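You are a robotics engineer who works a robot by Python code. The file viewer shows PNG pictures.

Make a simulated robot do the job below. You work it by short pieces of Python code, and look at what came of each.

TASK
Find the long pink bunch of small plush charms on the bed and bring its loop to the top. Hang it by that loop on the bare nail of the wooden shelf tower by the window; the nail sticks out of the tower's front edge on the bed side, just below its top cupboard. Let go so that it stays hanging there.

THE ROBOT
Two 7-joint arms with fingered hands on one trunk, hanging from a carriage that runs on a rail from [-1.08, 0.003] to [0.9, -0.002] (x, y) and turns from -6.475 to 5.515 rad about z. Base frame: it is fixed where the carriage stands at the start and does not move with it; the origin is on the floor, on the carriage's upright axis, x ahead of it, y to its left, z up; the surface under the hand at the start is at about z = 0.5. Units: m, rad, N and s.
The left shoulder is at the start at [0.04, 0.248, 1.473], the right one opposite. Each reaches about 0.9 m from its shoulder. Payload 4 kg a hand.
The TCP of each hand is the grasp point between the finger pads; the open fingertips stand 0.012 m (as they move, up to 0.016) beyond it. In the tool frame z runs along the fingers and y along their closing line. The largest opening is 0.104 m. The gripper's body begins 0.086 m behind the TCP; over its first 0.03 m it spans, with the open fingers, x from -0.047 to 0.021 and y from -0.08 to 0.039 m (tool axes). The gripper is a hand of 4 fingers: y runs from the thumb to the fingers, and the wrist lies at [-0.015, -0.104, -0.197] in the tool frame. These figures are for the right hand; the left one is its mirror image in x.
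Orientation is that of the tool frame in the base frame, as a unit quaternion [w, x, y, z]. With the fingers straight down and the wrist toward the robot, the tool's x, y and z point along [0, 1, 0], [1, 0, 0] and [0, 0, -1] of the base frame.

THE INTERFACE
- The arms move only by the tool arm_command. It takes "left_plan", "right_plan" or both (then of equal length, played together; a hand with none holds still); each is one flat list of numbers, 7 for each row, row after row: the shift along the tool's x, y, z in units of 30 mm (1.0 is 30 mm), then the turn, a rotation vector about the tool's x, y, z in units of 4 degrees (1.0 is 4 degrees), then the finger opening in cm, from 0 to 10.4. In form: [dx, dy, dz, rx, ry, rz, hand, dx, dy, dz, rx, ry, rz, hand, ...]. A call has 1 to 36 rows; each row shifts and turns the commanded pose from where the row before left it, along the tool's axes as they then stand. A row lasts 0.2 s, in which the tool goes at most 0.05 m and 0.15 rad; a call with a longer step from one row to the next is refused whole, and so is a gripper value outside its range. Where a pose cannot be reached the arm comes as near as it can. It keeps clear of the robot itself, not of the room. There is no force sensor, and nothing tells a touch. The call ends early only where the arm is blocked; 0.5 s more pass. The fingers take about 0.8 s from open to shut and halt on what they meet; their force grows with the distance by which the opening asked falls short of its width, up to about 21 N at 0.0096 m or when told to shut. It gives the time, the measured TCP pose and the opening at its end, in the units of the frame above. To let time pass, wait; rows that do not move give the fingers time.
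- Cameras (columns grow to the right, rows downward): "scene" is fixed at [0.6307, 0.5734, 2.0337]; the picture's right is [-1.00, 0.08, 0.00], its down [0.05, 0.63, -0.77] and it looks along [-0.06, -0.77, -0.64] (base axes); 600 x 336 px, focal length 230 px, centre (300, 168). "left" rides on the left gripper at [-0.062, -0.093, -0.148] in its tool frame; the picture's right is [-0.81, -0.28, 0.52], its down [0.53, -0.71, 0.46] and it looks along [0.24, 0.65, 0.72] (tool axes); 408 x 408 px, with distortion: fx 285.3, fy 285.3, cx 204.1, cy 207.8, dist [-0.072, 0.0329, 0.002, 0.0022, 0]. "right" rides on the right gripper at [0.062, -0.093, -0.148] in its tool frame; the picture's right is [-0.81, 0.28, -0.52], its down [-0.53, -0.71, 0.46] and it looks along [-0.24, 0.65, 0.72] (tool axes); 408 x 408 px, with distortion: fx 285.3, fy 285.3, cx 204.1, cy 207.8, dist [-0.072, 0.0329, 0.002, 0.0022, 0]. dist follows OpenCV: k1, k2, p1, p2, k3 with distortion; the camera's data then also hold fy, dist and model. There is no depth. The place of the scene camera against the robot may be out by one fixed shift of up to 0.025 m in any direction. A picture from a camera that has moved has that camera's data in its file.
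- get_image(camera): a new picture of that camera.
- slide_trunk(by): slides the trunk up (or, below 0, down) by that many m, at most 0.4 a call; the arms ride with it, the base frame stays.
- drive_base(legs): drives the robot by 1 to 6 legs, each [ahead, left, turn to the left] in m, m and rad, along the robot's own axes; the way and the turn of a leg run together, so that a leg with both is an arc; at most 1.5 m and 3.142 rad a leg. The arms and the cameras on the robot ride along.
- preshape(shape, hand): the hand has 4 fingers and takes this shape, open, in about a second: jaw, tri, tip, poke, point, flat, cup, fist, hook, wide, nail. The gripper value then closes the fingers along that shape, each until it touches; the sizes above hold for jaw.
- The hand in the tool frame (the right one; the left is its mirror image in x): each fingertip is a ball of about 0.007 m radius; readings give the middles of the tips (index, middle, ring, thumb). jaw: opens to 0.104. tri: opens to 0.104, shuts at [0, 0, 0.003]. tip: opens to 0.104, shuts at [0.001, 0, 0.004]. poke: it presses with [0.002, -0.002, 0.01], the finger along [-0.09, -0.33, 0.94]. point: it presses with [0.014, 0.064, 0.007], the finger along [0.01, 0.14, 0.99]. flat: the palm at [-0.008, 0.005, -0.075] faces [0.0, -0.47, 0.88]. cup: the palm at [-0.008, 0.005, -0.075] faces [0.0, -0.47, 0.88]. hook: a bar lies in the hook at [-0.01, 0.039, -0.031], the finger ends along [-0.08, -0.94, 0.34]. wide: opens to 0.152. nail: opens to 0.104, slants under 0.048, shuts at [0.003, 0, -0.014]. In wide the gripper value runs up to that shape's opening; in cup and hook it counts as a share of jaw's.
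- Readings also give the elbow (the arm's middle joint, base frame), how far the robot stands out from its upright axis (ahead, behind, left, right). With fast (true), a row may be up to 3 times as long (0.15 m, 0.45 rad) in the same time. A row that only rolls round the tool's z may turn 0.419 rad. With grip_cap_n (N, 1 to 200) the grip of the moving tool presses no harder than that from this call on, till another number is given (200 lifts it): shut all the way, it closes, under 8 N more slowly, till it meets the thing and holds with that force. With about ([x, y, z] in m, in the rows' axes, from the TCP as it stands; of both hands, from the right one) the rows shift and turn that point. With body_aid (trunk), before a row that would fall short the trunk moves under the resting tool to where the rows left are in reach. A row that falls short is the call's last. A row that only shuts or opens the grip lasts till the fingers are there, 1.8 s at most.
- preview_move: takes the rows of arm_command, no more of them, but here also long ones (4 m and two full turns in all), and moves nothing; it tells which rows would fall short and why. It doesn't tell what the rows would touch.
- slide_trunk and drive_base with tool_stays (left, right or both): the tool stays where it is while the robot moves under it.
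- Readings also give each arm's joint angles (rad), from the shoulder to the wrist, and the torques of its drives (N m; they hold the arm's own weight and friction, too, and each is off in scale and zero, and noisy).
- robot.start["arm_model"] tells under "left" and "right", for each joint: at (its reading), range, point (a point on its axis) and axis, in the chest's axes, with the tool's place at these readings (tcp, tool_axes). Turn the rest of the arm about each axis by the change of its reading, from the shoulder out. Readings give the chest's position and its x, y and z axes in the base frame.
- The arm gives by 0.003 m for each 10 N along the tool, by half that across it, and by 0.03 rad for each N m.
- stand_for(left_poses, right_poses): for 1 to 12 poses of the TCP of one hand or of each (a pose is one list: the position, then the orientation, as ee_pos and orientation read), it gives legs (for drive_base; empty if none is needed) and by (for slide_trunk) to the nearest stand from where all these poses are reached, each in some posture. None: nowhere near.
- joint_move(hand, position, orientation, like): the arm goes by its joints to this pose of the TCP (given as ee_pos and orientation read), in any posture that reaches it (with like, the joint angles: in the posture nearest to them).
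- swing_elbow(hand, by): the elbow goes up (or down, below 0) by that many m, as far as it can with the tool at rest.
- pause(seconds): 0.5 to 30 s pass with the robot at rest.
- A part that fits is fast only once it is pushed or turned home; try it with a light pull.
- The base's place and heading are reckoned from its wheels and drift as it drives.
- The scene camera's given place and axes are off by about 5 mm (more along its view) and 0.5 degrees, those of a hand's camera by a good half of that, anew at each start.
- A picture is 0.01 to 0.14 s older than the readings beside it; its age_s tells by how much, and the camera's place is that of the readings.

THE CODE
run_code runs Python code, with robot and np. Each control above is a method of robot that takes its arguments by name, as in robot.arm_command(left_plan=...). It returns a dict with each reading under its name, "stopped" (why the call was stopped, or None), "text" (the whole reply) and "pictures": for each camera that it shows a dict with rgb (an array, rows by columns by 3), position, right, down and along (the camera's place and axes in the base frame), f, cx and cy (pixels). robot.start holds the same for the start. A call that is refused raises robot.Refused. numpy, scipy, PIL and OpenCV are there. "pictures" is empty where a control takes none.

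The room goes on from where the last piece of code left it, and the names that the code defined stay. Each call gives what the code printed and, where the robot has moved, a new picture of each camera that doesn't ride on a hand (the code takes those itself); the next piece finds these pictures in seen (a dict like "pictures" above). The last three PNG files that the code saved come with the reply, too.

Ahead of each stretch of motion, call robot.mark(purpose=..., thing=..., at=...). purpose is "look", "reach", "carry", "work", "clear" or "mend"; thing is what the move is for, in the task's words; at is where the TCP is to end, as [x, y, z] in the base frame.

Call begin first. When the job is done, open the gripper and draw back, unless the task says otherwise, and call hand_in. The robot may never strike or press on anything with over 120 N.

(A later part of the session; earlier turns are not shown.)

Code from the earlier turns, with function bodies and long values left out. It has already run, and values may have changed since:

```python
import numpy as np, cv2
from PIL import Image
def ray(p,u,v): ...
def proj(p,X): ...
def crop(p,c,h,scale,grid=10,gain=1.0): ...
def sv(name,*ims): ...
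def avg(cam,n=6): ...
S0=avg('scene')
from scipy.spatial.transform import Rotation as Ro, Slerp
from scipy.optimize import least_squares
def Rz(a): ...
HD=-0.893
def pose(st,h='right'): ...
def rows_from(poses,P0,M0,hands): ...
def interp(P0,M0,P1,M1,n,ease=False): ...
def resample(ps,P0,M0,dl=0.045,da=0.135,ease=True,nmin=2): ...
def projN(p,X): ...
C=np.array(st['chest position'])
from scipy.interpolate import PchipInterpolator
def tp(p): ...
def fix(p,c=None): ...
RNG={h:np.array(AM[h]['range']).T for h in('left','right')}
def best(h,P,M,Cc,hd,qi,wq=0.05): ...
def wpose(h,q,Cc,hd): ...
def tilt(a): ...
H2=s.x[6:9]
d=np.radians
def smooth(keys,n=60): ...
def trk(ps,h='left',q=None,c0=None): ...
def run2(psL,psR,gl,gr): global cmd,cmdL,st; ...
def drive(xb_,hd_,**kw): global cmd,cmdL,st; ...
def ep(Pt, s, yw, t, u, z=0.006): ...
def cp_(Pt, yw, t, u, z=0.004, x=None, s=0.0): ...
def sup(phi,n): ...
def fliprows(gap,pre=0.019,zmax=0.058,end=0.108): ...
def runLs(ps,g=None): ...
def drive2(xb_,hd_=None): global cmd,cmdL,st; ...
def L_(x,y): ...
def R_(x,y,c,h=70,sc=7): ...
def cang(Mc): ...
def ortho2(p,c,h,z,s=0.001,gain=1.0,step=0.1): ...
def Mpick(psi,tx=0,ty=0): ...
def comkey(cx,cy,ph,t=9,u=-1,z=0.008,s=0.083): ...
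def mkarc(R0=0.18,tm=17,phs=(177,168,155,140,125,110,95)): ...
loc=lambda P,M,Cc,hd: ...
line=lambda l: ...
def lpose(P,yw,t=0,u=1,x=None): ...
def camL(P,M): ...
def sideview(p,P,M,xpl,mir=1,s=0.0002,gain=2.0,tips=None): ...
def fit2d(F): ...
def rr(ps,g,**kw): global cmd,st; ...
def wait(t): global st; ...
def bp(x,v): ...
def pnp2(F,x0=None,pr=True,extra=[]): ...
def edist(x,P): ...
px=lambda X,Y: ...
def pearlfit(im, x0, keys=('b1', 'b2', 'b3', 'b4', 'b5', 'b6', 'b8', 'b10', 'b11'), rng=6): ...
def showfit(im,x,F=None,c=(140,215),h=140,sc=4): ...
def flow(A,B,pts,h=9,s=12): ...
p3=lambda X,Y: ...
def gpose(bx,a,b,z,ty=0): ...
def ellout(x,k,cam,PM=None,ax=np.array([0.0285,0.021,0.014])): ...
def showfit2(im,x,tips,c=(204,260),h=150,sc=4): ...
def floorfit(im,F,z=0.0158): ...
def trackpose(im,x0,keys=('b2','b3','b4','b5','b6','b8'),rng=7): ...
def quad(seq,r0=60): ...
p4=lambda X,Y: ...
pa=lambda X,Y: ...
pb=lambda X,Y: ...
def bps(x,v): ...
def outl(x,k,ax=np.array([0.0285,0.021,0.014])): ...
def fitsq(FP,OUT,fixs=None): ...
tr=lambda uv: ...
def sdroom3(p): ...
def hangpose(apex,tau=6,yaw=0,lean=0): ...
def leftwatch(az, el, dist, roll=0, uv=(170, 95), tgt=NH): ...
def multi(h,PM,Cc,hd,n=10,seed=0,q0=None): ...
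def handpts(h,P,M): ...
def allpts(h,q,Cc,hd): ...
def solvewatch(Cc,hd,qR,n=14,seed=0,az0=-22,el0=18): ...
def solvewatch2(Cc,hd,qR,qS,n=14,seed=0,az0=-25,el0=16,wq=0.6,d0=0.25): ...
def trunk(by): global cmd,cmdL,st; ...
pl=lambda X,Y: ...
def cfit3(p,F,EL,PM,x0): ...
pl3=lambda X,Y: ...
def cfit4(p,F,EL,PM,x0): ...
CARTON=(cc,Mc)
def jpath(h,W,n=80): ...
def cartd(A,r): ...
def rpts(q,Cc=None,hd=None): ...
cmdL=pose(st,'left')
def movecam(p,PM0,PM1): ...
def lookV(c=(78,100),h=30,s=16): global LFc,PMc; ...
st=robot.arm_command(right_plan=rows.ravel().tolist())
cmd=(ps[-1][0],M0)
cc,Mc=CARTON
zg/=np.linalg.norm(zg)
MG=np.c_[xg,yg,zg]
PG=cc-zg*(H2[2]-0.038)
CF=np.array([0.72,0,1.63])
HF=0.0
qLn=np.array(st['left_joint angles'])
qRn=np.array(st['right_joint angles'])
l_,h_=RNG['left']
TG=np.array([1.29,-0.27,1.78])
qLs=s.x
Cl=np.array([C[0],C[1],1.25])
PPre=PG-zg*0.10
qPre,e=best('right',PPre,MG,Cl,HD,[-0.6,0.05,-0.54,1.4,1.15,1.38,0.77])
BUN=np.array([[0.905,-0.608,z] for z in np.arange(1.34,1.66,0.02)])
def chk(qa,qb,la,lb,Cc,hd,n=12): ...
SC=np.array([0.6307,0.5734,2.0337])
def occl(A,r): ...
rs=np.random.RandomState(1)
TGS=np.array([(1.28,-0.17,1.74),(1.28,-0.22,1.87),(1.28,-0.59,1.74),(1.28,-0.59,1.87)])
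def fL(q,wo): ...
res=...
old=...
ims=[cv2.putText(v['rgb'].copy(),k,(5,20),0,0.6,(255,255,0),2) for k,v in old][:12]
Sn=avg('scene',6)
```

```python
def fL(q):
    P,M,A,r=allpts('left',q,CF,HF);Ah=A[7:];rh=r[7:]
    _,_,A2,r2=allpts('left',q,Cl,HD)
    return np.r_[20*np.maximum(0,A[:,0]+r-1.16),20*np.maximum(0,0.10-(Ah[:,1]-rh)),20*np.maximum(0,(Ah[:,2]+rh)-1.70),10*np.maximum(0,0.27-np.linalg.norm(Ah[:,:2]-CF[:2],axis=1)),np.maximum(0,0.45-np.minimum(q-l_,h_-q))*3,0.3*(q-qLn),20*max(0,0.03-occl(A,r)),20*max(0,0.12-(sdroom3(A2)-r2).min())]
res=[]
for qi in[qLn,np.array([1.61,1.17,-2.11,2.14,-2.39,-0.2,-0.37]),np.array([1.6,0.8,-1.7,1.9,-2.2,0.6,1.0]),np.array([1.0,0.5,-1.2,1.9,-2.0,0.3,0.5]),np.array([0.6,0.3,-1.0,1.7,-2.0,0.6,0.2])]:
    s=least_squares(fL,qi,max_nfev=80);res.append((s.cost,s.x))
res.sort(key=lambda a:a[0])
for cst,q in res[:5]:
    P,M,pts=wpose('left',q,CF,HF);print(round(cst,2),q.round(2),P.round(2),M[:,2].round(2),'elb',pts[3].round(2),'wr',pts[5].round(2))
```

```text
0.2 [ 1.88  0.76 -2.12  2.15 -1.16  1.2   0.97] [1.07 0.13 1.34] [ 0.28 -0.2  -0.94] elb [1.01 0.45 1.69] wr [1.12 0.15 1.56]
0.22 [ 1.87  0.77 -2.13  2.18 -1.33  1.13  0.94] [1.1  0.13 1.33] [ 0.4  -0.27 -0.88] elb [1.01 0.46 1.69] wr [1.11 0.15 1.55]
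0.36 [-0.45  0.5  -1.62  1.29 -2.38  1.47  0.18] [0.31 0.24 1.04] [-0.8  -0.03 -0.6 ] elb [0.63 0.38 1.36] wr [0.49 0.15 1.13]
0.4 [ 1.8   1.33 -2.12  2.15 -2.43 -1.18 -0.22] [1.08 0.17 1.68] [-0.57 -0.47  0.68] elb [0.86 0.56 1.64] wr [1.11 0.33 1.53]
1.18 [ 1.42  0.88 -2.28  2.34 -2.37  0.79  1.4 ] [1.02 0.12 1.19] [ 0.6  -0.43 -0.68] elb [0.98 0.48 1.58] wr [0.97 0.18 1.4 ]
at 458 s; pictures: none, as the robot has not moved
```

```python
qLs=np.array([1.8,0.72,-2.08,2.12,-1.25,1.1,0.9])
qLv=qLn+(qLs-qLn)*np.array([0.4,0.45,0.4,0.6,0.3,0.4,0.4])
# right: Cartesian via, pulled back and lowered
PPreH=PPre+[0,0,C[2]-1.25]
qPre,e=best('right',PPreH,MG,C,HD,qPre)
def pathq(W,n=13):
    W=np.array(W,float);s=np.r_[0,np.cumsum(np.linalg.norm(np.diff(W,axis=0),axis=1))];f=PchipInterpolator(s,W);return f(np.linspace(0,s[-1],n))
def chk2(QR,QL,Cc,hd):
    for qa,la in zip(QR,QL):
        P,M,A,r=allpts('right',qa,Cc,hd);P2,M2,B,r2=allpts('left',la,Cc,hd)
        dd=(np.linalg.norm(A[:,None]-B[None],axis=2)-r[:,None]-r2[None]).min()
        db=[(np.linalg.norm(a[:,None]-BUN[None],axis=2)-b[:,None]).min()-0.04 for a,b in((A,r),(B,r2))]
        print(P.round(2),M[:,2].round(1),P2.round(2),'room R %.3f L %.3f arms %.3f bunch %.3f %.3f cart %.3f'%((sdroom3(A)-r).min(),(sdroom3(B)-r2).min(),dd,*db,cartd(A,r)))
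Pn,Mn=cmd
keysR=[(Pn,Mn),(np.array([0.68,-0.50,1.33]),Rz(d(-20))@Mn),(PPreH,MG)]
psR=smooth(keysR,40)
tr=trk(psR,'right')
QR=np.array([qRn]+[q for q,_ in tr]);print(max(e for _,e in tr),QR[::5].round(2))
chk2(QR[::4],pathq([qLn,qLv,qLs],11),C,HD)
```

```text
0.01815399110822003 [[ 0.83  0.8  -0.91  2.02 -0.05 -0.74  2.57]
 [ 0.47  0.77 -0.76  2.19 -0.35 -0.88  2.61]
 [ 0.08  0.66 -0.63  2.29 -0.68 -0.92  2.62]
 [-0.34  0.38 -0.46  2.29 -1.08 -0.73  2.64]
 [-0.62  0.17 -0.38  2.21 -1.62 -0.6   3.02]
 [-0.46  0.55 -0.76  2.06 -1.61 -1.2   3.3 ]
 [-0.33  0.59 -1.03  1.85 -1.59 -1.54  3.49]
 [-0.37  0.47 -1.05  1.58 -1.63 -1.68  3.69]
 [-0.41  0.27 -0.99  1.22 -1.67 -1.75  3.94]]
[ 0.79 -0.6   1.48] [ 1.  -0.1 -0.1] [ 0.74 -0.67  1.68] room R 0.110 L 0.068 arms 0.068 bunch 0.056 0.039 cart 0.512
[ 0.76 -0.57  1.43] [ 1.  -0.2 -0.1] [ 0.76 -0.65  1.61] room R 0.150 L 0.067 arms 0.090 bunch 0.090 0.015 cart 0.469
[ 0.72 -0.54  1.39] [ 0.9 -0.3 -0.1] [ 0.78 -0.62  1.55] room R 0.190 L 0.062 arms 0.123 bunch 0.131 0.006 cart 0.425
[ 0.69 -0.51  1.34] [ 0.9 -0.4 -0.1] [ 0.8  -0.59  1.49] room R 0.232 L 0.064 arms 0.150 bunch 0.175 0.010 cart 0.390
[ 0.66 -0.48  1.29] [ 0.9 -0.5 -0.1] [ 0.81 -0.55  1.44] room R 0.274 L 0.071 arms 0.176 bunch 0.223 0.022 cart 0.358
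[ 0.63 -0.44  1.25] [ 0.8 -0.6 -0.1] [ 0.83 -0.52  1.39] room R 0.317 L 0.096 arms 0.203 bunch 0.278 0.055 cart 0.313
[ 0.59 -0.41  1.2 ] [ 0.8 -0.6 -0. ] [ 0.84 -0.47  1.35] room R 0.361 L 0.138 arms 0.224 bunch 0.337 0.096 cart 0.266
[ 0.57 -0.38  1.15] [ 0.7 -0.7 -0. ] [ 0.84 -0.42  1.31] room R 0.403 L 0.148 arms 0.241 bunch 0.399 0.127 cart 0.215
[ 0.54 -0.34  1.1 ] [ 0.7 -0.8 -0. ] [ 0.84 -0.37  1.28] room R 0.433 L 0.140 arms 0.260 bunch 0.457 0.168 cart 0.171
[ 0.51 -0.31  1.04] [ 0.6 -0.8 -0. ] [ 0.83 -0.32  1.25] room R 0.400 L 0.136 arms 0.284 bunch 0.517 0.216 cart 0.125
[ 0.48 -0.28  0.99] [ 0.5 -0.9 -0. ] [ 0.82 -0.27  1.23] room R 0.364 L 0.135 arms 0.314 bunch 0.578 0.244 cart 0.089
at 458 s; pictures: none, as the robot has not moved
```

```python
def clr(h,q,Cc,hd):
    P,M,A,r=allpts(h,q,Cc,hd);return min((sdroom3(A)-r).min(),(np.linalg.norm(A[:,None]-BUN[None],axis=2)-r[:,None]).min()-0.04),A,r
def optvia(h,qa,qb,Cc,hd,ramp,n=9):
    c0=clr(h,qa,Cc,hd)[0]
    def f(v):
        Q=pathq([qa,v,qb],n+1)[1:-1];t=np.arange(1,n)/n
        return np.r_[[30*max(0,min(ramp,c0+0.35*ti)-clr(h,q,Cc,hd)[0]) for q,ti in zip(Q,t)],0.5*(v-(qa+qb)/2),3*np.maximum(0,0.3-np.minimum(v-RNG[h][0],RNG[h][1]-v))]
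    return least_squares(f,(qa+qb)/2,max_nfev=30).x
qLv=optvia('left',qLn,qLs,C,HD,0.12);qRv=optvia('right',qRn,qPre,C,HD,0.15)
print(qLv.round(2),qRv.round(2),qPre.round(2))
chk2(pathq([qRn,qRv,qPre],13),pathq([qLn,qLv,qLs],13),C,HD)
```

```text
[ 2.02  0.16 -1.88  1.86 -1.77  1.    0.55] [ 0.02  0.87 -0.75  1.49  0.58  0.21  1.7 ] [-0.61  0.07 -0.57  1.22  1.08  1.5   0.87]
[ 0.79 -0.6   1.48] [ 1.  -0.1 -0.1] [ 0.74 -0.67  1.68] room R 0.110 L 0.068 arms 0.068 bunch 0.056 0.039 cart 0.512
[ 0.77 -0.62  1.36] [ 1.  -0.  -0.2] [ 0.71 -0.65  1.61] room R 0.131 L 0.117 arms 0.109 bunch 0.083 0.072 cart 0.470
[ 0.74 -0.62  1.26] [ 0.9  0.  -0.3] [ 0.68 -0.62  1.56] room R 0.162 L 0.159 arms 0.138 bunch 0.136 0.100 cart 0.394
[ 0.7  -0.61  1.17] [ 0.9  0.1 -0.4] [ 0.66 -0.59  1.51] room R 0.200 L 0.181 arms 0.158 bunch 0.214 0.124 cart 0.311
[ 0.66 -0.59  1.1 ] [ 0.9  0.2 -0.4] [ 0.66 -0.56  1.47] room R 0.240 L 0.200 arms 0.187 bunch 0.289 0.146 cart 0.240
[ 0.61 -0.56  1.06] [ 0.9  0.2 -0.3] [ 0.66 -0.53  1.43] room R 0.282 L 0.218 arms 0.222 bunch 0.353 0.167 cart 0.184
[ 0.57 -0.54  1.02] [ 0.9  0.1 -0.3] [ 0.66 -0.5   1.4 ] room R 0.324 L 0.227 arms 0.258 bunch 0.403 0.185 cart 0.143
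[ 0.55 -0.51  1.  ] [ 1.   0.1 -0.2] [ 0.68 -0.47  1.37] room R 0.347 L 0.210 arms 0.291 bunch 0.439 0.180 cart 0.115
[ 0.53 -0.47  0.99] [ 1.  -0.  -0.2] [ 0.7  -0.44  1.34] room R 0.349 L 0.191 arms 0.316 bunch 0.467 0.177 cart 0.087
[ 0.52 -0.43  0.98] [ 1.  -0.2 -0.1] [ 0.73 -0.4   1.31] room R 0.355 L 0.172 arms 0.319 bunch 0.494 0.182 cart 0.073
[ 0.51 -0.39  0.98] [ 0.9 -0.4 -0. ] [ 0.76 -0.36  1.29] room R 0.366 L 0.156 arms 0.319 bunch 0.523 0.198 cart 0.064
[ 0.49 -0.33  0.98] [ 0.8 -0.7  0. ] [ 0.79 -0.32  1.26] room R 0.369 L 0.143 arms 0.318 bunch 0.557 0.227 cart 0.065
[ 0.48 -0.28  0.99] [ 0.5 -0.9 -0. ] [ 0.82 -0.27  1.23] room R 0.364 L 0.135 arms 0.315 bunch 0.578 0.244 cart 0.089
at 458 s; pictures: none, as the robot has not moved
```

```python
def resN(ps,P0,M0,n,dl=0.045,da=0.135):
    Ps=np.array([P0]+[p for p,_ in ps]);Ms=Ro.from_matrix([M0]+[m for _,m in ps])
    c=np.maximum(np.linalg.norm(np.diff(Ps,axis=0),axis=1)/dl,(Ms[:-1].inv()*Ms[1:]).magnitude()/da)+1e-9
    s=np.r_[0,np.cumsum(c)];w=np.ones(n);w[[0,-1]]=0.35;w[[1,-2]]=0.7
    u=np.minimum(np.cumsum(w)/w.sum()*s[-1],s[-1]);sl=Slerp(s,Ms)
    return [(np.array([np.interp(x,s,Ps[:,k]) for k in range(3)]),sl(x).as_matrix()) for x in u]
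jR=jpath('right',[qRn,qRv,qPre]);jL=jpath('left',[qLn,qLv,qLs])
n=max(len(resample(jR,*cmd)),len(resample(jL,*cmdL)));print(n)
psR=resN(jR,*cmd,n);psL=resN(jL,*cmdL,n)
print(robot.preview_move(right_plan=rows_from(psR,*cmd,10.4),left_plan=rows_from(psL,*cmdL,4.0))['text'])
print(psR[-1][0],PPreH)
```

```text
24
every row is in reach
left fingertips at the last pose, as now bent (base frame): [[0.816, -0.248, 1.217], [0.8, -0.252, 1.222], [0.785, -0.253, 1.229], [0.828, -0.297, 1.241]]
right fingertips at the last pose, as now bent (base frame): [[0.433, -0.309, 0.997], [0.434, -0.31, 0.98], [0.43, -0.307, 0.963], [0.532, -0.246, 0.991]]
[ 0.4832 -0.276   0.9903] [ 0.4832 -0.276   0.9903]
at 460 s; pictures: scene
```

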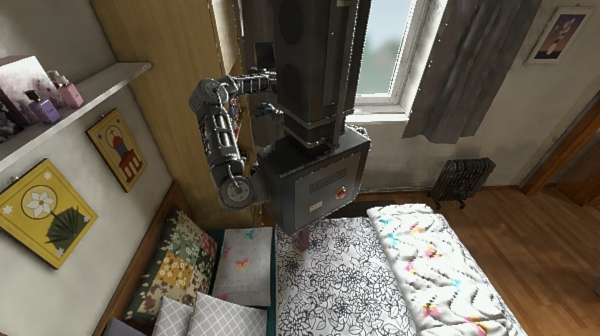

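```python
robot.mark(purpose='reach',thing='Sweet Treats carton (to put it back on its shelf)',at=[float(v) for v in PG])
run2(psL,psR,4.0,10.4)
Rc0=avg('right',4);Lc0=avg('left',4)
sv('a.png',cv2.resize(Rc0['rgb'],None,fx=1.6,fy=1.6,interpolation=cv2.INTER_CUBIC),cv2.resize(Lc0['rgb'],None,fx=1.6,fy=1.6,interpolation=cv2.INTER_CUBIC))
Sn=avg('scene',4);sv('b.png',crop(Sn,(250,130),60,8,grid=20))
print(C,HD)
```

```text
left stopped None [ 0.8197 -0.2716  1.2347] err [ 0.0009 -0.0005  0.0016] [-0.1 -0.1 -0.1] w 0.0385 q [1.614, 0.782, -1.878, 2.122, -1.356, 1.236, 0.941] elb [1.0884, -0.0247, 1.5425]
right stopped None [ 0.4819 -0.276   0.9928] err [-0.0013  0.      0.0025] [ 0.1  0.1 -0.2] w 0.0961 q [-0.506, 0.206, -0.808, 1.23, 1.314, 1.644, 0.81] elb [0.2466, -0.0619, 1.2506]
[ 0.5487 -0.0011  1.5433] -1.0451260313456505
at 473 s; pictures: scene, a.png, b.png
```

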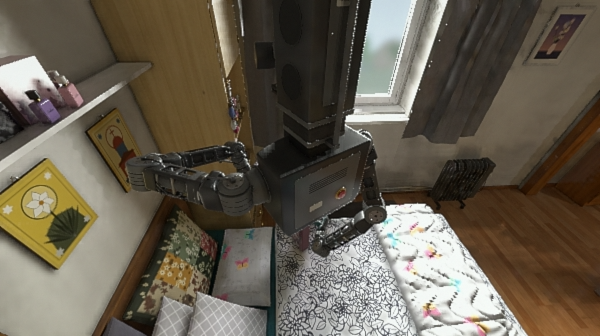

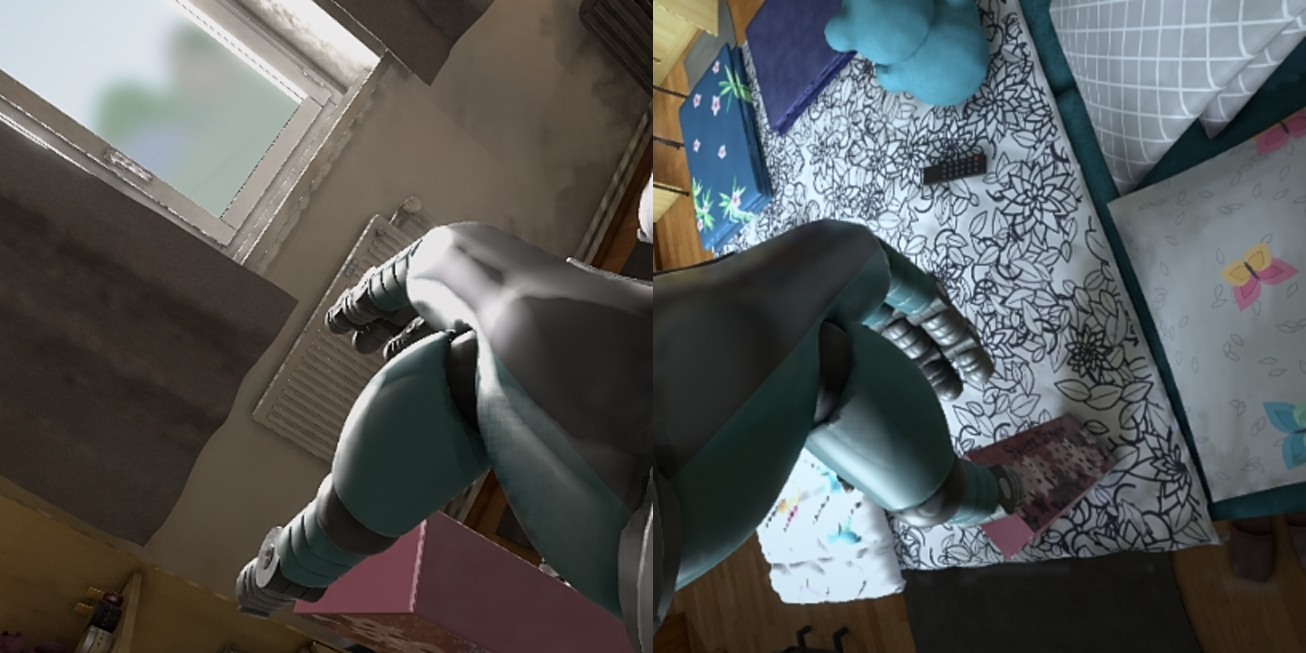

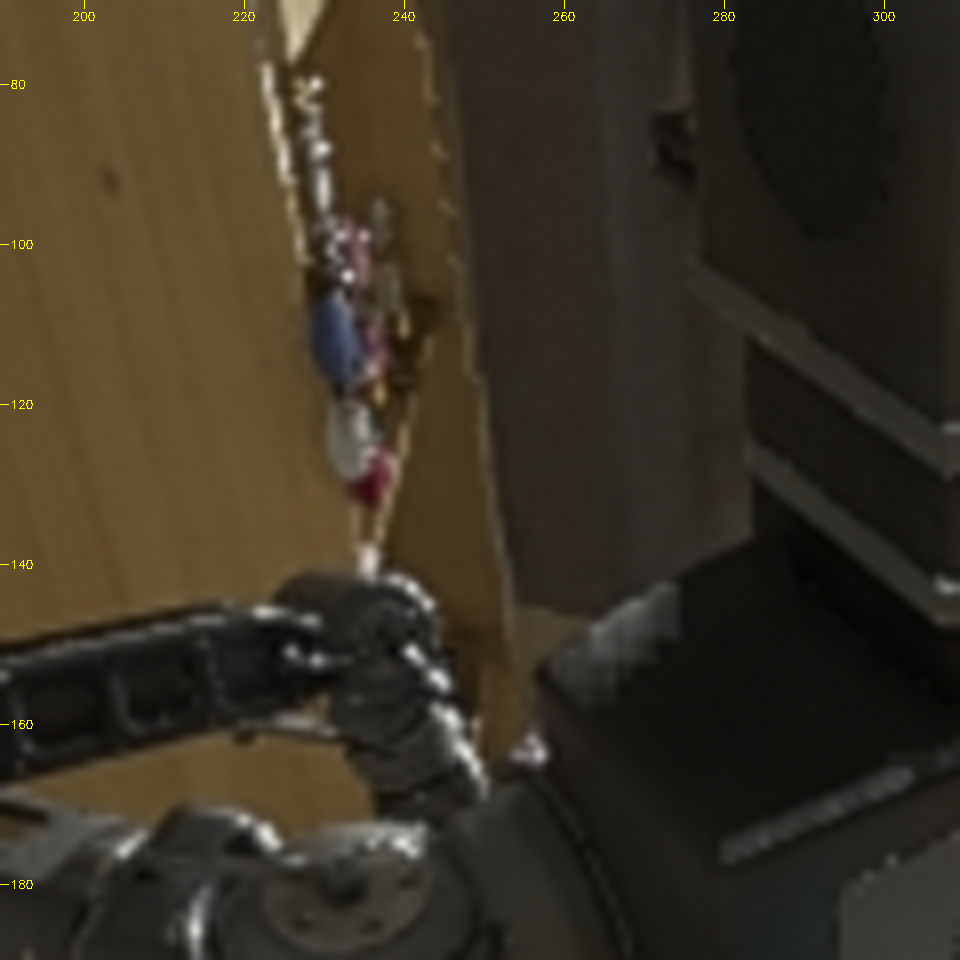

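```python
def ccorn(cc,Mc): return {k:cc+Mc@(np.array(k)*[H2[2],H2[0],H2[1]]) for k in [(a,b,c) for a in(-1,1) for b in(-1,1) for c in(-1,1)]}
def drawc(p,K,c,h,s,gain=1.3):
    im=crop(p,c,h,s,gain=gain);x0,y0=int(c[0]-h),int(c[1]-h)
    for a in K:
        for b in K:
            if a<b and sum(np.array(a)!=np.array(b))==1:
                W=K[a]+(K[b]-K[a])*np.linspace(0,1,60)[:,None];dd=W-p['position'];ok=dd@p['along']/np.linalg.norm(dd,axis=1)>0.62
                for u in projN(p,W[ok]): cv2.circle(im,(int((u[0]-x0+.5)*s),int((u[1]-y0+.5)*s)),1,(0,255,0),-1)
    return im
K=ccorn(*CARTON)
Rf0=fix(Rc0)
for k in K:
    if k[2]==-1:print(k,K[k],proj(Rf0,K[k]).round(1),proj(Lc0,K[k]).round(1))
sv('a.png',drawc(Rf0,K,(265,345),90,5))
sv('b.png',drawc(Lc0,K,(240,300),60,8))
```

```text
(-1, -1, -1) [ 0.5395 -0.3128  0.8811] [258.7 383.6] [197.  284.4]
(-1, 1, -1) [ 0.4896 -0.3431  0.881 ] [268.5 316.8] [183.5 301.9]
(1, -1, -1) [ 0.6086 -0.4268  0.882 ] [182.9 383.4] [240.  334.3]
(1, 1, -1) [ 0.5587 -0.457   0.882 ] [197.3 334.6] [223.6 351.5]
at 473 s; pictures: a.png, b.png
```

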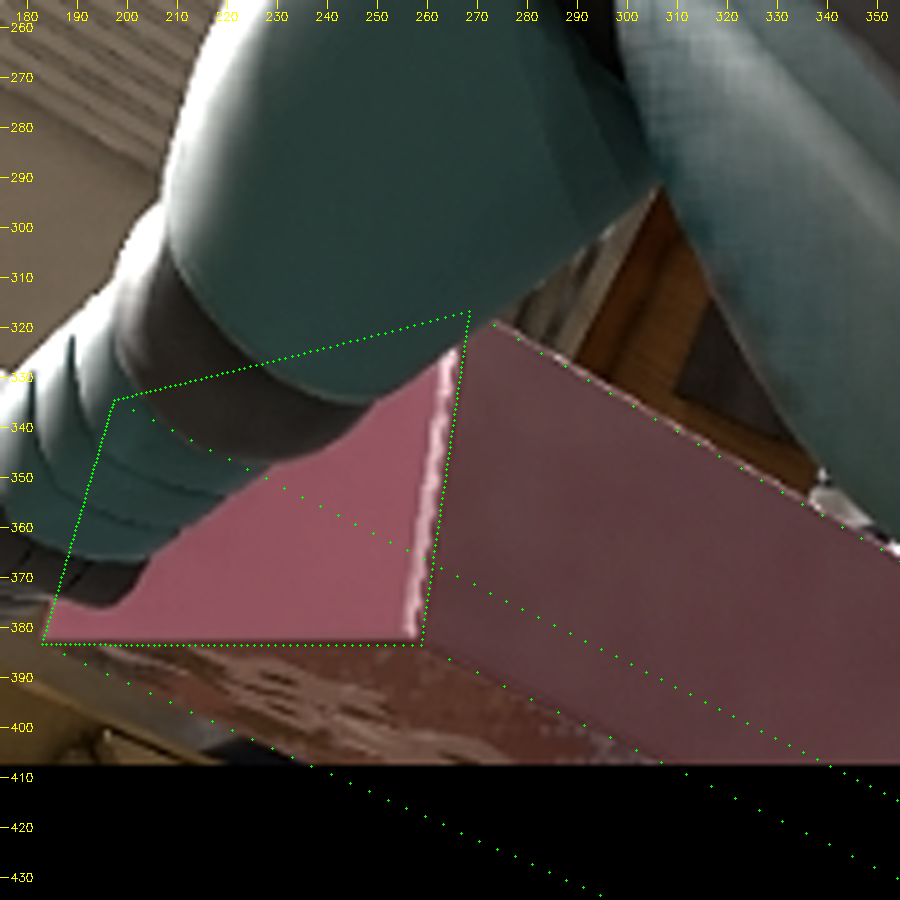

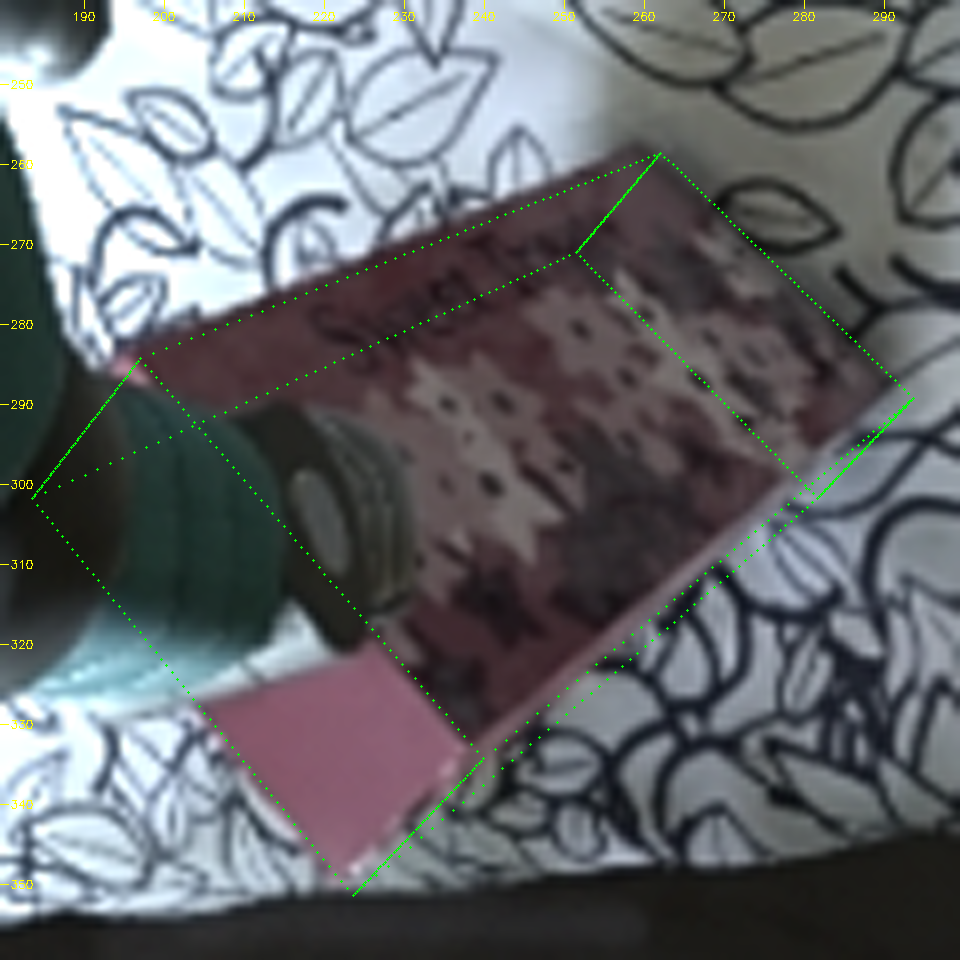

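```python
MG2=Rz(d(-2))@MG;PG=cc-zg*(H2[2]-0.041)
for h,q in(('right',st['right_joint angles']),('left',st['left_joint angles'])):
    for z in(1.45,1.35,1.25):
        P,M,A,r=allpts(h,np.array(q),np.array([C[0],C[1],z]),HD);print(h,z,(sdroom3(A)-r).min().round(3),cartd(A,r).round(3))
trunk(-0.293)
Rc1=avg('right',4)
sv('a.png',drawc(fix(Rc1),K,(204,204),204,2))
ps=interp(*cmd,PG,MG2,7,ease=True)
print(robot.preview_move(right_plan=rows_from(ps,*cmd,10.4))['text'])
```

```text
right 1.45 0.306 0.037
right 1.35 0.218 0.038
right 1.25 0.118 0.039
left 1.45 0.224 0.328
left 1.35 0.171 0.268
left 1.25 0.107 0.234
trunk None [ 0.5498 -0.0011  1.2522] [ 0.4821 -0.2759  0.6991] [ 0.8192 -0.2725  0.9403] [[0.006, 0.0586, 0.0029], [-0.0109, 0.0582, 0.0041], [-0.0279, 0.0603, 0.001], [0.0001, -0.0588, 0.0007]] 479.0
every row is in reach
right fingertips at the last pose, as now bent (base frame): [[0.485, -0.395, 0.704], [0.485, -0.396, 0.687], [0.483, -0.394, 0.67], [0.587, -0.336, 0.698]]
at 482 s; pictures: scene, a.png
```

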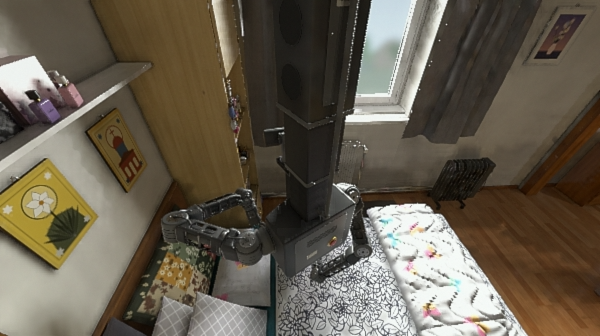

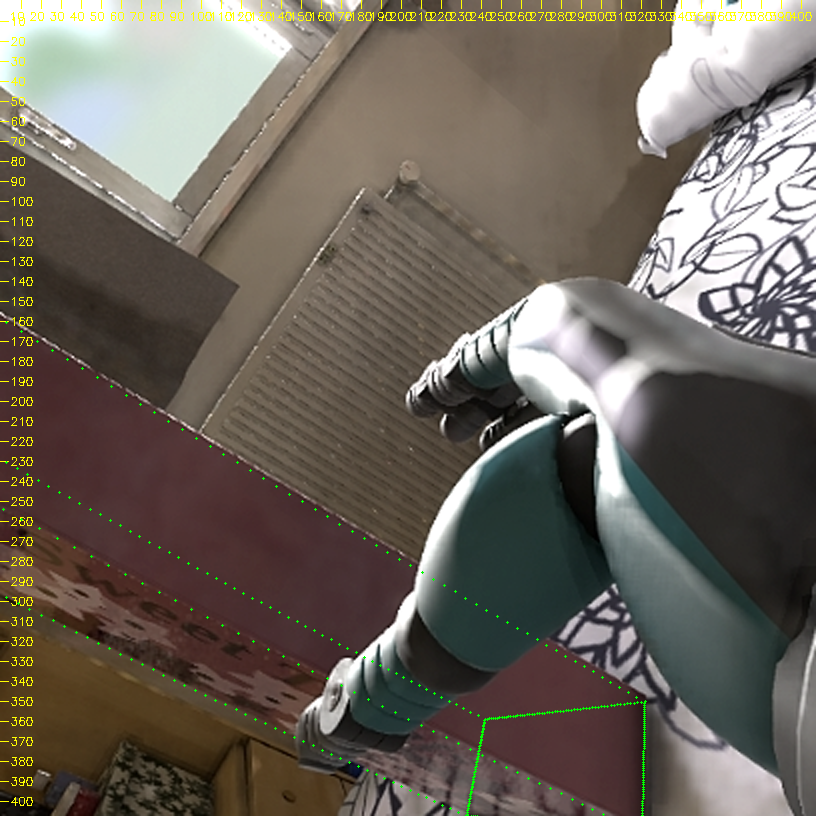

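```python
ps=interp(*cmd,PG,MG2,7,ease=True)+[(PG,MG2)]*5
gs=[10.4,10.0,9.6,9.2,8.8,8.4,7.8,7.0,6.3,5.6,4.8,4.0]
rr(ps,gs)
Rc2=avg('right',4);Lc2=avg('left',4);PMg=pose(st)
sv('a.png',drawc(fix(Rc2),K,(204,204),204,2),drawc(Lc2,K,(204,204),204,2))
```

```text
None [ 0.5349 -0.3621  0.6983] err [-0.0017  0.002   0.0015] [-0.21  0.12  0.25] q [-0.328, 0.162, -0.768, 1.197, 1.391, 1.545, 0.714] 
 tips [[0.006, 0.0351, 0.0043], [-0.0114, 0.0358, 0.0037], [-0.0287, 0.0371, 0.0005], [0.0005, -0.0327, 0.003]] w 0.0531 t 487.4
at 487 s; pictures: scene, a.png
```

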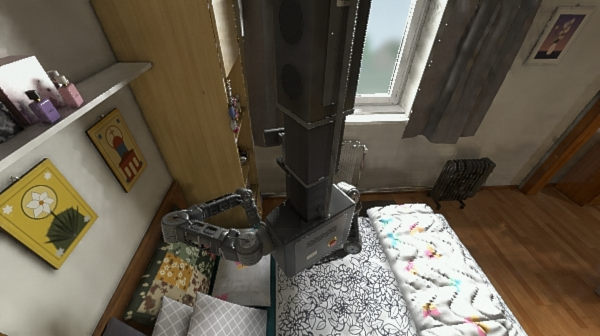

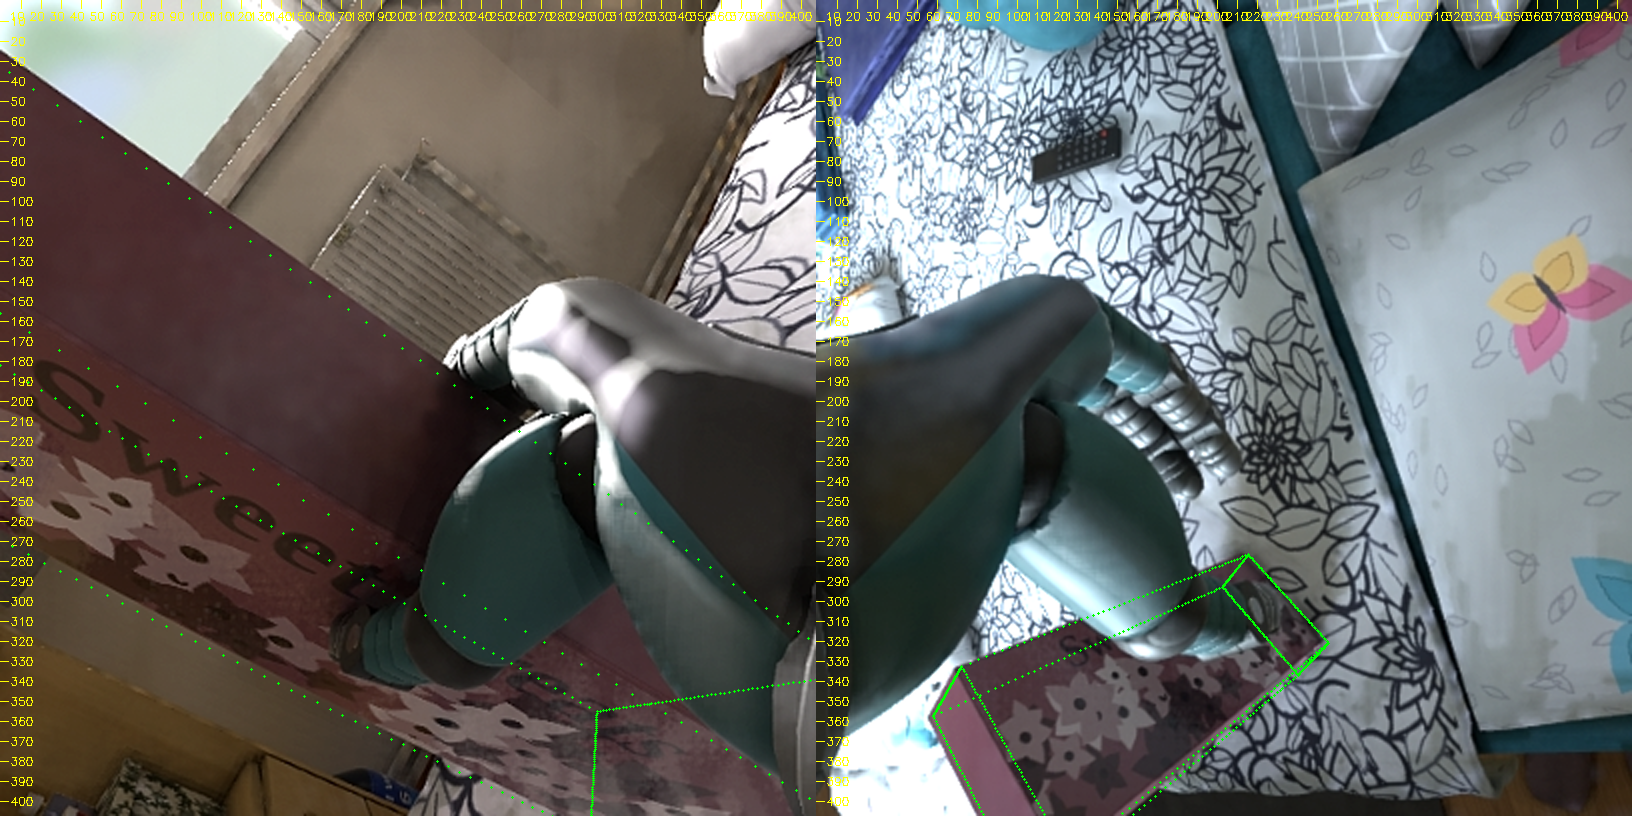

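```python
PSh=np.array([1.308,-0.404,1.827])
robot.mark(purpose='carry',thing='Sweet Treats carton (back to its shelf)',at=[float(v) for v in PSh])
CT_=(PMg[1].T@(cc-PMg[0]),PMg[1].T@Mc);print(CT_)
trunk(0.38)
Rc3=avg('right',4);Lc3=avg('left',4);PM3=pose(st)
def cK(PM): return ccorn(PM[0]+PM[1]@CT_[0],PM[1]@CT_[1])
sv('a.png',drawc(fix(Rc3),cK(PM3),(204,204),204,2),drawc(Lc3,cK(PM3),(204,204),204,2))
qS,e=best('right',PSh,tilt(2),CF,0.0,[2.45,0.8,-1.85,1.03,1.77,-1.56,0.21]);print('shelf',qS.round(2),e)
q=qS
for x,y,z,t in[(1.25,-0.40,1.84,2),(1.19,-0.39,1.84,2),(1.15,-0.36,1.84,2),(1.12,-0.3,1.84,2),(1.12,-0.25,1.82,8),(1.12,-0.25,1.75,15)]:
    q,e=best('right',[x,y,z],tilt(t),CF,0.0,q);print(x,y,z,t,q.round(2),round(e,3),wpose('right',q,CF,0)[2][3].round(2))
```

```text
(array([-0.0015, -0.0013,  0.0282]), array([[ 0.0051, -0.0041, -1.    ],
       [-0.0305,  0.9995, -0.0043],
       [ 0.9995,  0.0306,  0.005 ]]))
trunk None [ 0.5486 -0.001   1.6282] [ 0.5351 -0.363   1.0778] [ 0.8205 -0.2725  1.3203] [[0.006, 0.0351, 0.0043], [-0.011, 0.0362, 0.003], [-0.0281, 0.0361, 0.0006], [0.0005, -0.0327, 0.003]] 492.5
shelf [ 2.46  0.84 -1.85  1.09  1.75 -1.52  0.23] 2.130799967950944e-05
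1.25 -0.4 1.84 2 [ 2.55  0.95 -1.82  1.29  1.74 -1.61  0.32] 0.002 [ 0.88 -0.5   1.8 ]
1.19 -0.39 1.84 2 [ 2.59  1.07 -1.73  1.5   1.72 -1.72  0.42] 0.006 [ 0.86 -0.52  1.78]
1.15 -0.36 1.84 2 [ 2.61  1.11 -1.67  1.64  1.75 -1.79  0.54] 0.008 [ 0.85 -0.53  1.78]
1.12 -0.3 1.84 2 [ 2.63  1.06 -1.62  1.76  1.81 -1.81  0.72] 0.009 [ 0.85 -0.52  1.79]
1.12 -0.25 1.82 8 [ 2.59  1.05 -1.57  1.93  1.75 -1.72  0.89] 0.006 [ 0.86 -0.52  1.79]
1.12 -0.25 1.75 15 [ 2.52  1.23 -1.59  2.23  1.6  -1.58  1.  ] 0.007 [ 0.84 -0.54  1.74]
at 493 s; pictures: scene, a.png
```

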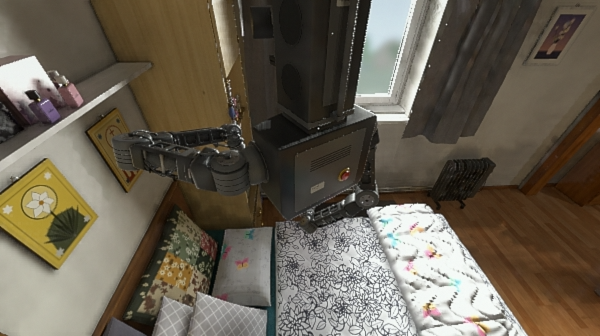

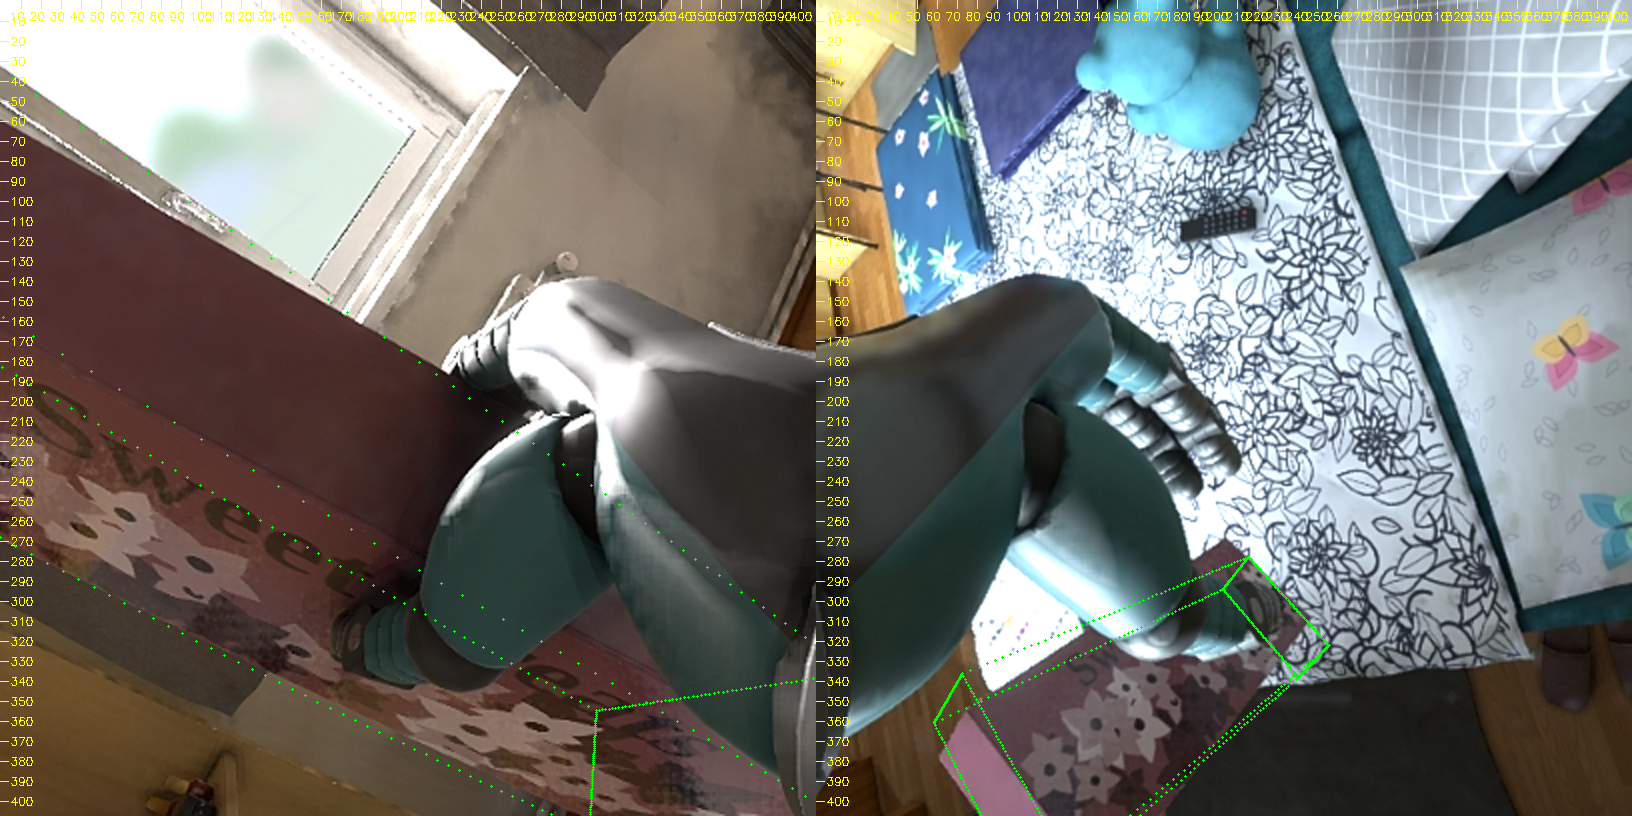

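```python
Rc4=avg('right',3);Lc4=avg('left',3)
FP=[(56,262),(92,286),(140,322),(105,238),(222,362),(30,195)]
print(flow(Rc2,Rc3,FP,s=22));print(flow(Rc3,Rc4,FP))
sv('a.png',crop(Lc4,(85,375),40,10,gain=1.3),crop(Lc4,(220,300),40,10,gain=1.3))
sv('b.png',cv2.resize(np.clip(Rc2['rgb']*1.6,0,255).astype(np.uint8),None,fx=2,fy=2),cv2.resize(np.clip(Rc4['rgb']*1.6,0,255).astype(np.uint8),None,fx=2,fy=2))
```

```text
[(6.0, 8.25, 0.8), (6.75, 6.25, 0.84), (9.25, 5.0, 0.91), (-7.25, 3.0, 0.87), (13.75, 3.5, 0.89), (-1.75, 11.75, 0.82)]
[(0.0, 0.0, 1.0), (0.0, 0.0, 1.0), (0.0, 0.0, 1.0), (0.0, 0.0, 0.98), (0.0, 0.0, 1.0), (0.0, 0.0, 0.99)]
at 493 s; pictures: a.png, b.png
```

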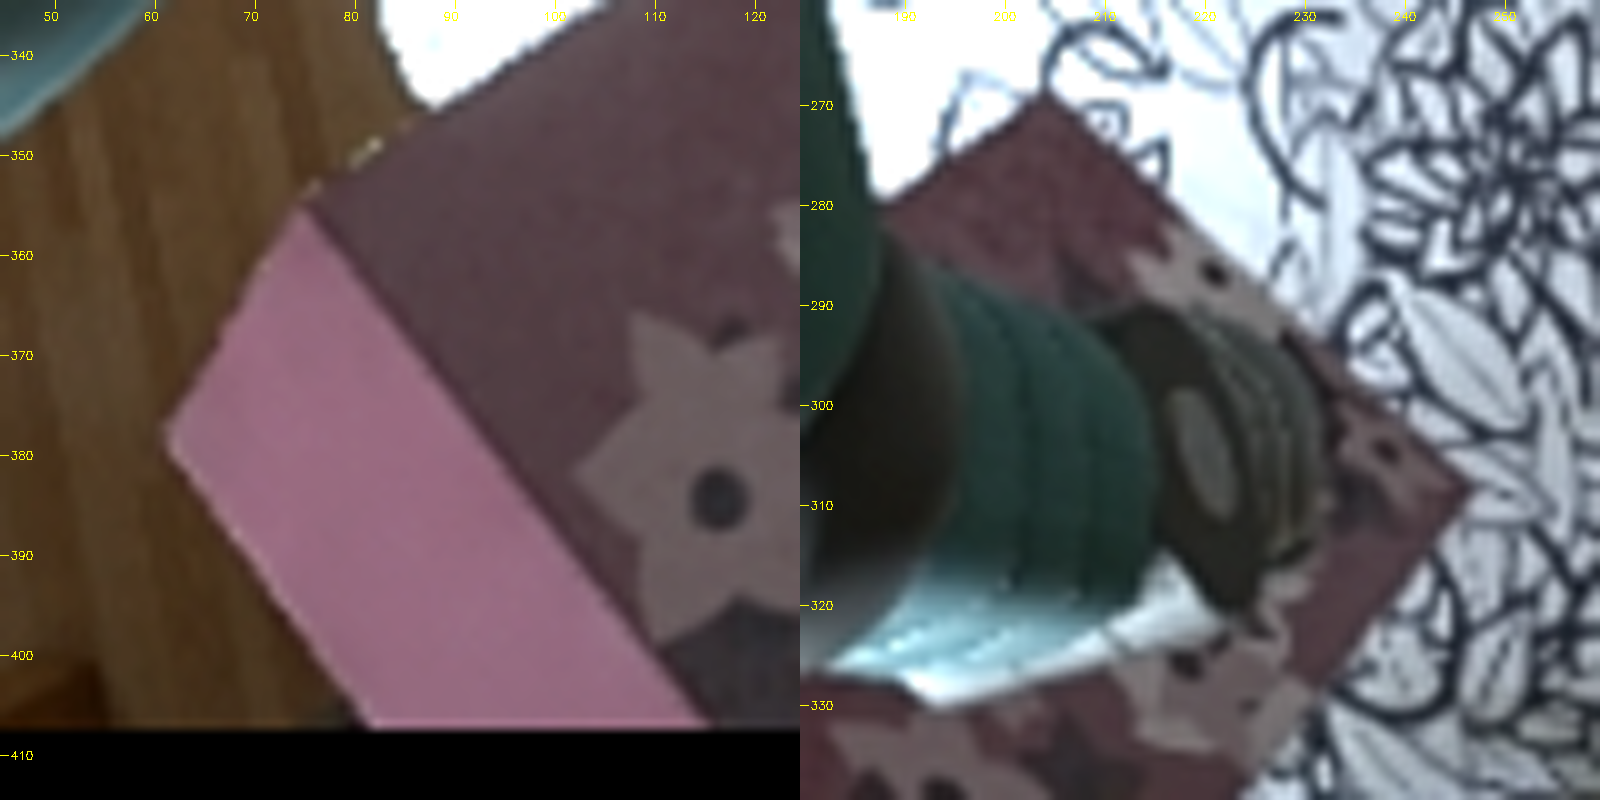

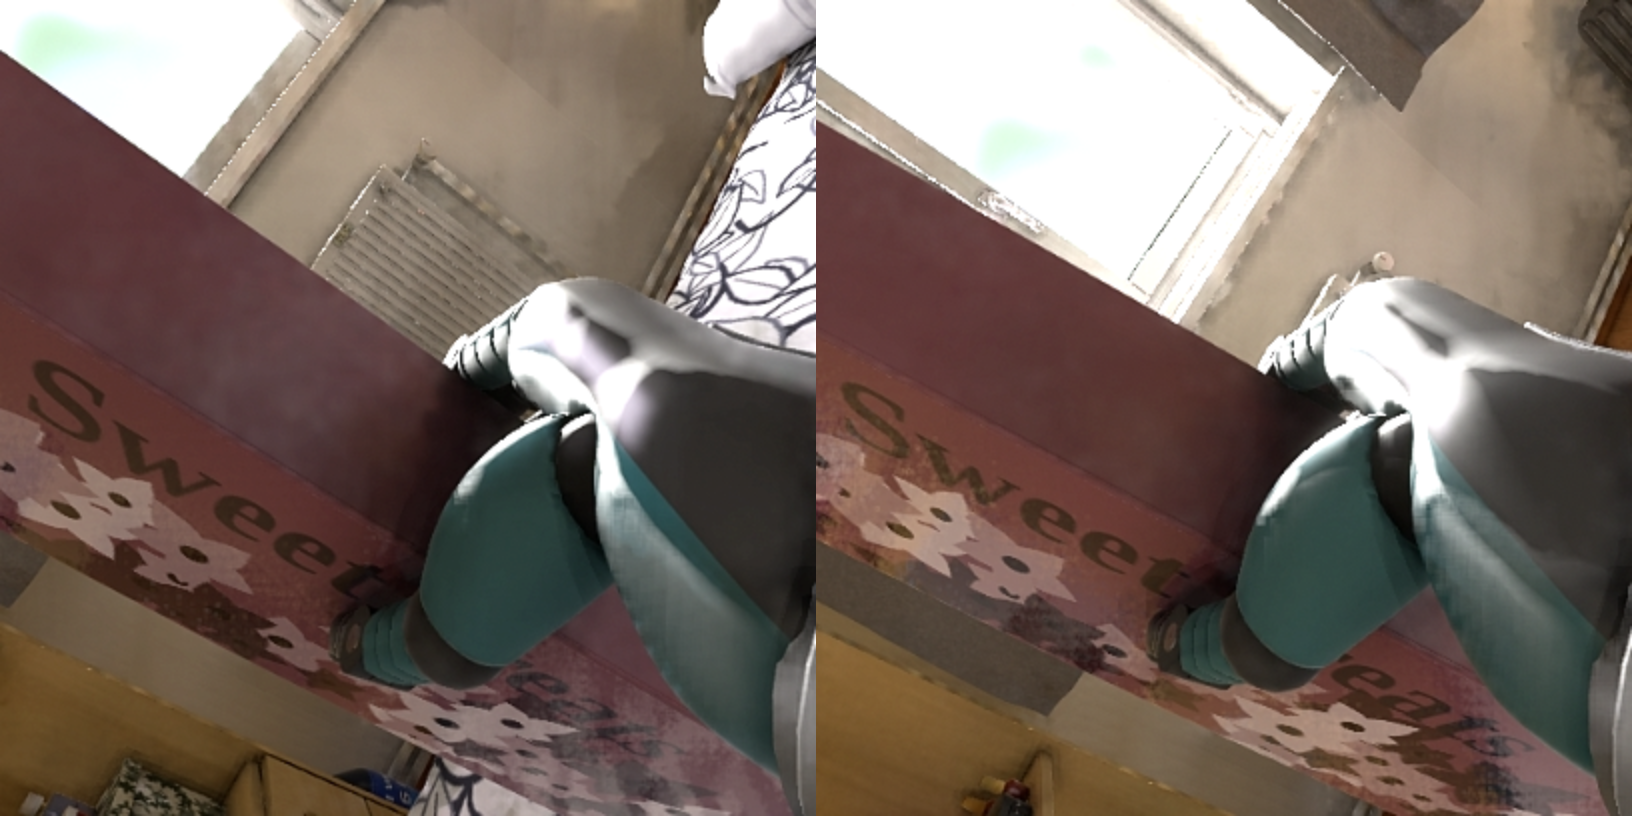

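```python
def toolcam(p):
    f=fix(p);P,M=tp(p);q=dict(f);q['position']=M.T@(np.array(f['position'])-P)
    for k in('right','down','along'):q[k]=M.T@np.array(f[k])
    return q
def cpose(x): return CT_[0]+x[:3],Ro.from_rotvec(x[3:]).as_matrix()@CT_[1]
RS=0.0005
def faceimg(p,x,gain=1.8):
    c,Mq=cpose(x);a=np.arange(-0.075,0.075,RS);b=np.arange(-0.16,0.19,RS);Bq,Aq=np.meshgrid(b,a)
    W=c+np.c_[Aq.ravel(),np.full(Aq.size,-H2[0]),Bq.ravel()]@Mq.T;t=toolcam(p)
    uv=projN(t,W).astype(np.float32);dd=W-t['position'];uv[dd@t['along']/np.linalg.norm(dd,axis=1)<0.66]=-10
    im=cv2.remap(p['rgb'],uv[:,0].reshape(Aq.shape),uv[:,1].reshape(Aq.shape),cv2.INTER_CUBIC);return np.clip(im*gain,0,255).astype(np.uint8)
def edges(p,x,out=None):
    t=toolcam(p);c,Mq=cpose(x);g=cv2.GaussianBlur(p['rgb'].astype(np.float32),(0,0),0.7);E=[]
    for (a,b),zs in[((-1,1),np.linspace(-0.085,-0.02,7)),((1,-1),np.linspace(-0.12,-0.02,5))]:
        for z in zs:
            X=[c+Mq@[a*H2[2],b*H2[0],z+e] for e in(0,0.002)];u,v=projN(t,np.array(X));tn=(v-u)/np.linalg.norm(v-u);n=np.array([-tn[1],tn[0]])
            if not(6<u[0]<400 and 6<u[1]<400):continue
            s=np.arange(-8,8.01,0.25);pp=(u[None,None]+s[:,None,None]*n+np.arange(-4,5)[None,:,None]*tn).astype(np.float32)
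            pr=cv2.remap(g,pp[...,0],pp[...,1],cv2.INTER_LINEAR,borderMode=cv2.BORDER_REPLICATE).mean(1);pr=np.log(pr+10)
            gr=np.linalg.norm(pr[4:]-pr[:-4],axis=1);i=gr.argmax();E.append((a,b,u+n*s[i+2]))
    return E
def edgeres(t,x,E):
    c,Mq=cpose(x);r=[]
    for a,b,uv in E:
        o,dv=ray(t,*uv);X0=c+Mq@[a*H2[2],b*H2[0],0];nn=np.cross(X0-o,Mq[:,2]);nn/=np.linalg.norm(nn);r.append(dv@nn*285)
    return np.array(r)
# reference pose at the grip: refine sideways shift and lean from the edges only
t2=toolcam(Rc2);E2=edges(Rc2,np.zeros(6));print(edgeres(t2,np.zeros(6),E2).round(1))
s=least_squares(lambda x:np.r_[edgeres(t2,x,E2),x[:3]/[0.0005,0.002,0.001],x[3:]/[0.02,0.003,0.01]],np.zeros(6),loss='soft_l1');xref=s.x;print(xref[:3],np.degrees(xref[3:]),s.fun.round(1))
REF=faceimg(Rc2,xref)
x4=xref+np.array([-0.003,0,0,0,d(-7.5),0])
Image.fromarray(np.vstack([REF,faceimg(Rc4,x4)])).resize((1400,1200)).save('a.png')
```

```text
[-6.9 -7.1 -7.2 -7.3 -7.1 -6.9 -6.9 -3.8 -3.3 -3.4 -3.5]
[-0.      0.0041 -0.0011] [1.1894 0.0152 0.0967] [ 0.1 -0.  -0.1 -0.3 -0.1 -0.  -0.2 -0.2  0.3  0.1 -0.  -0.   2.  -1.1
  1.   0.1  0.2]
at 493 s; pictures: a.png
```

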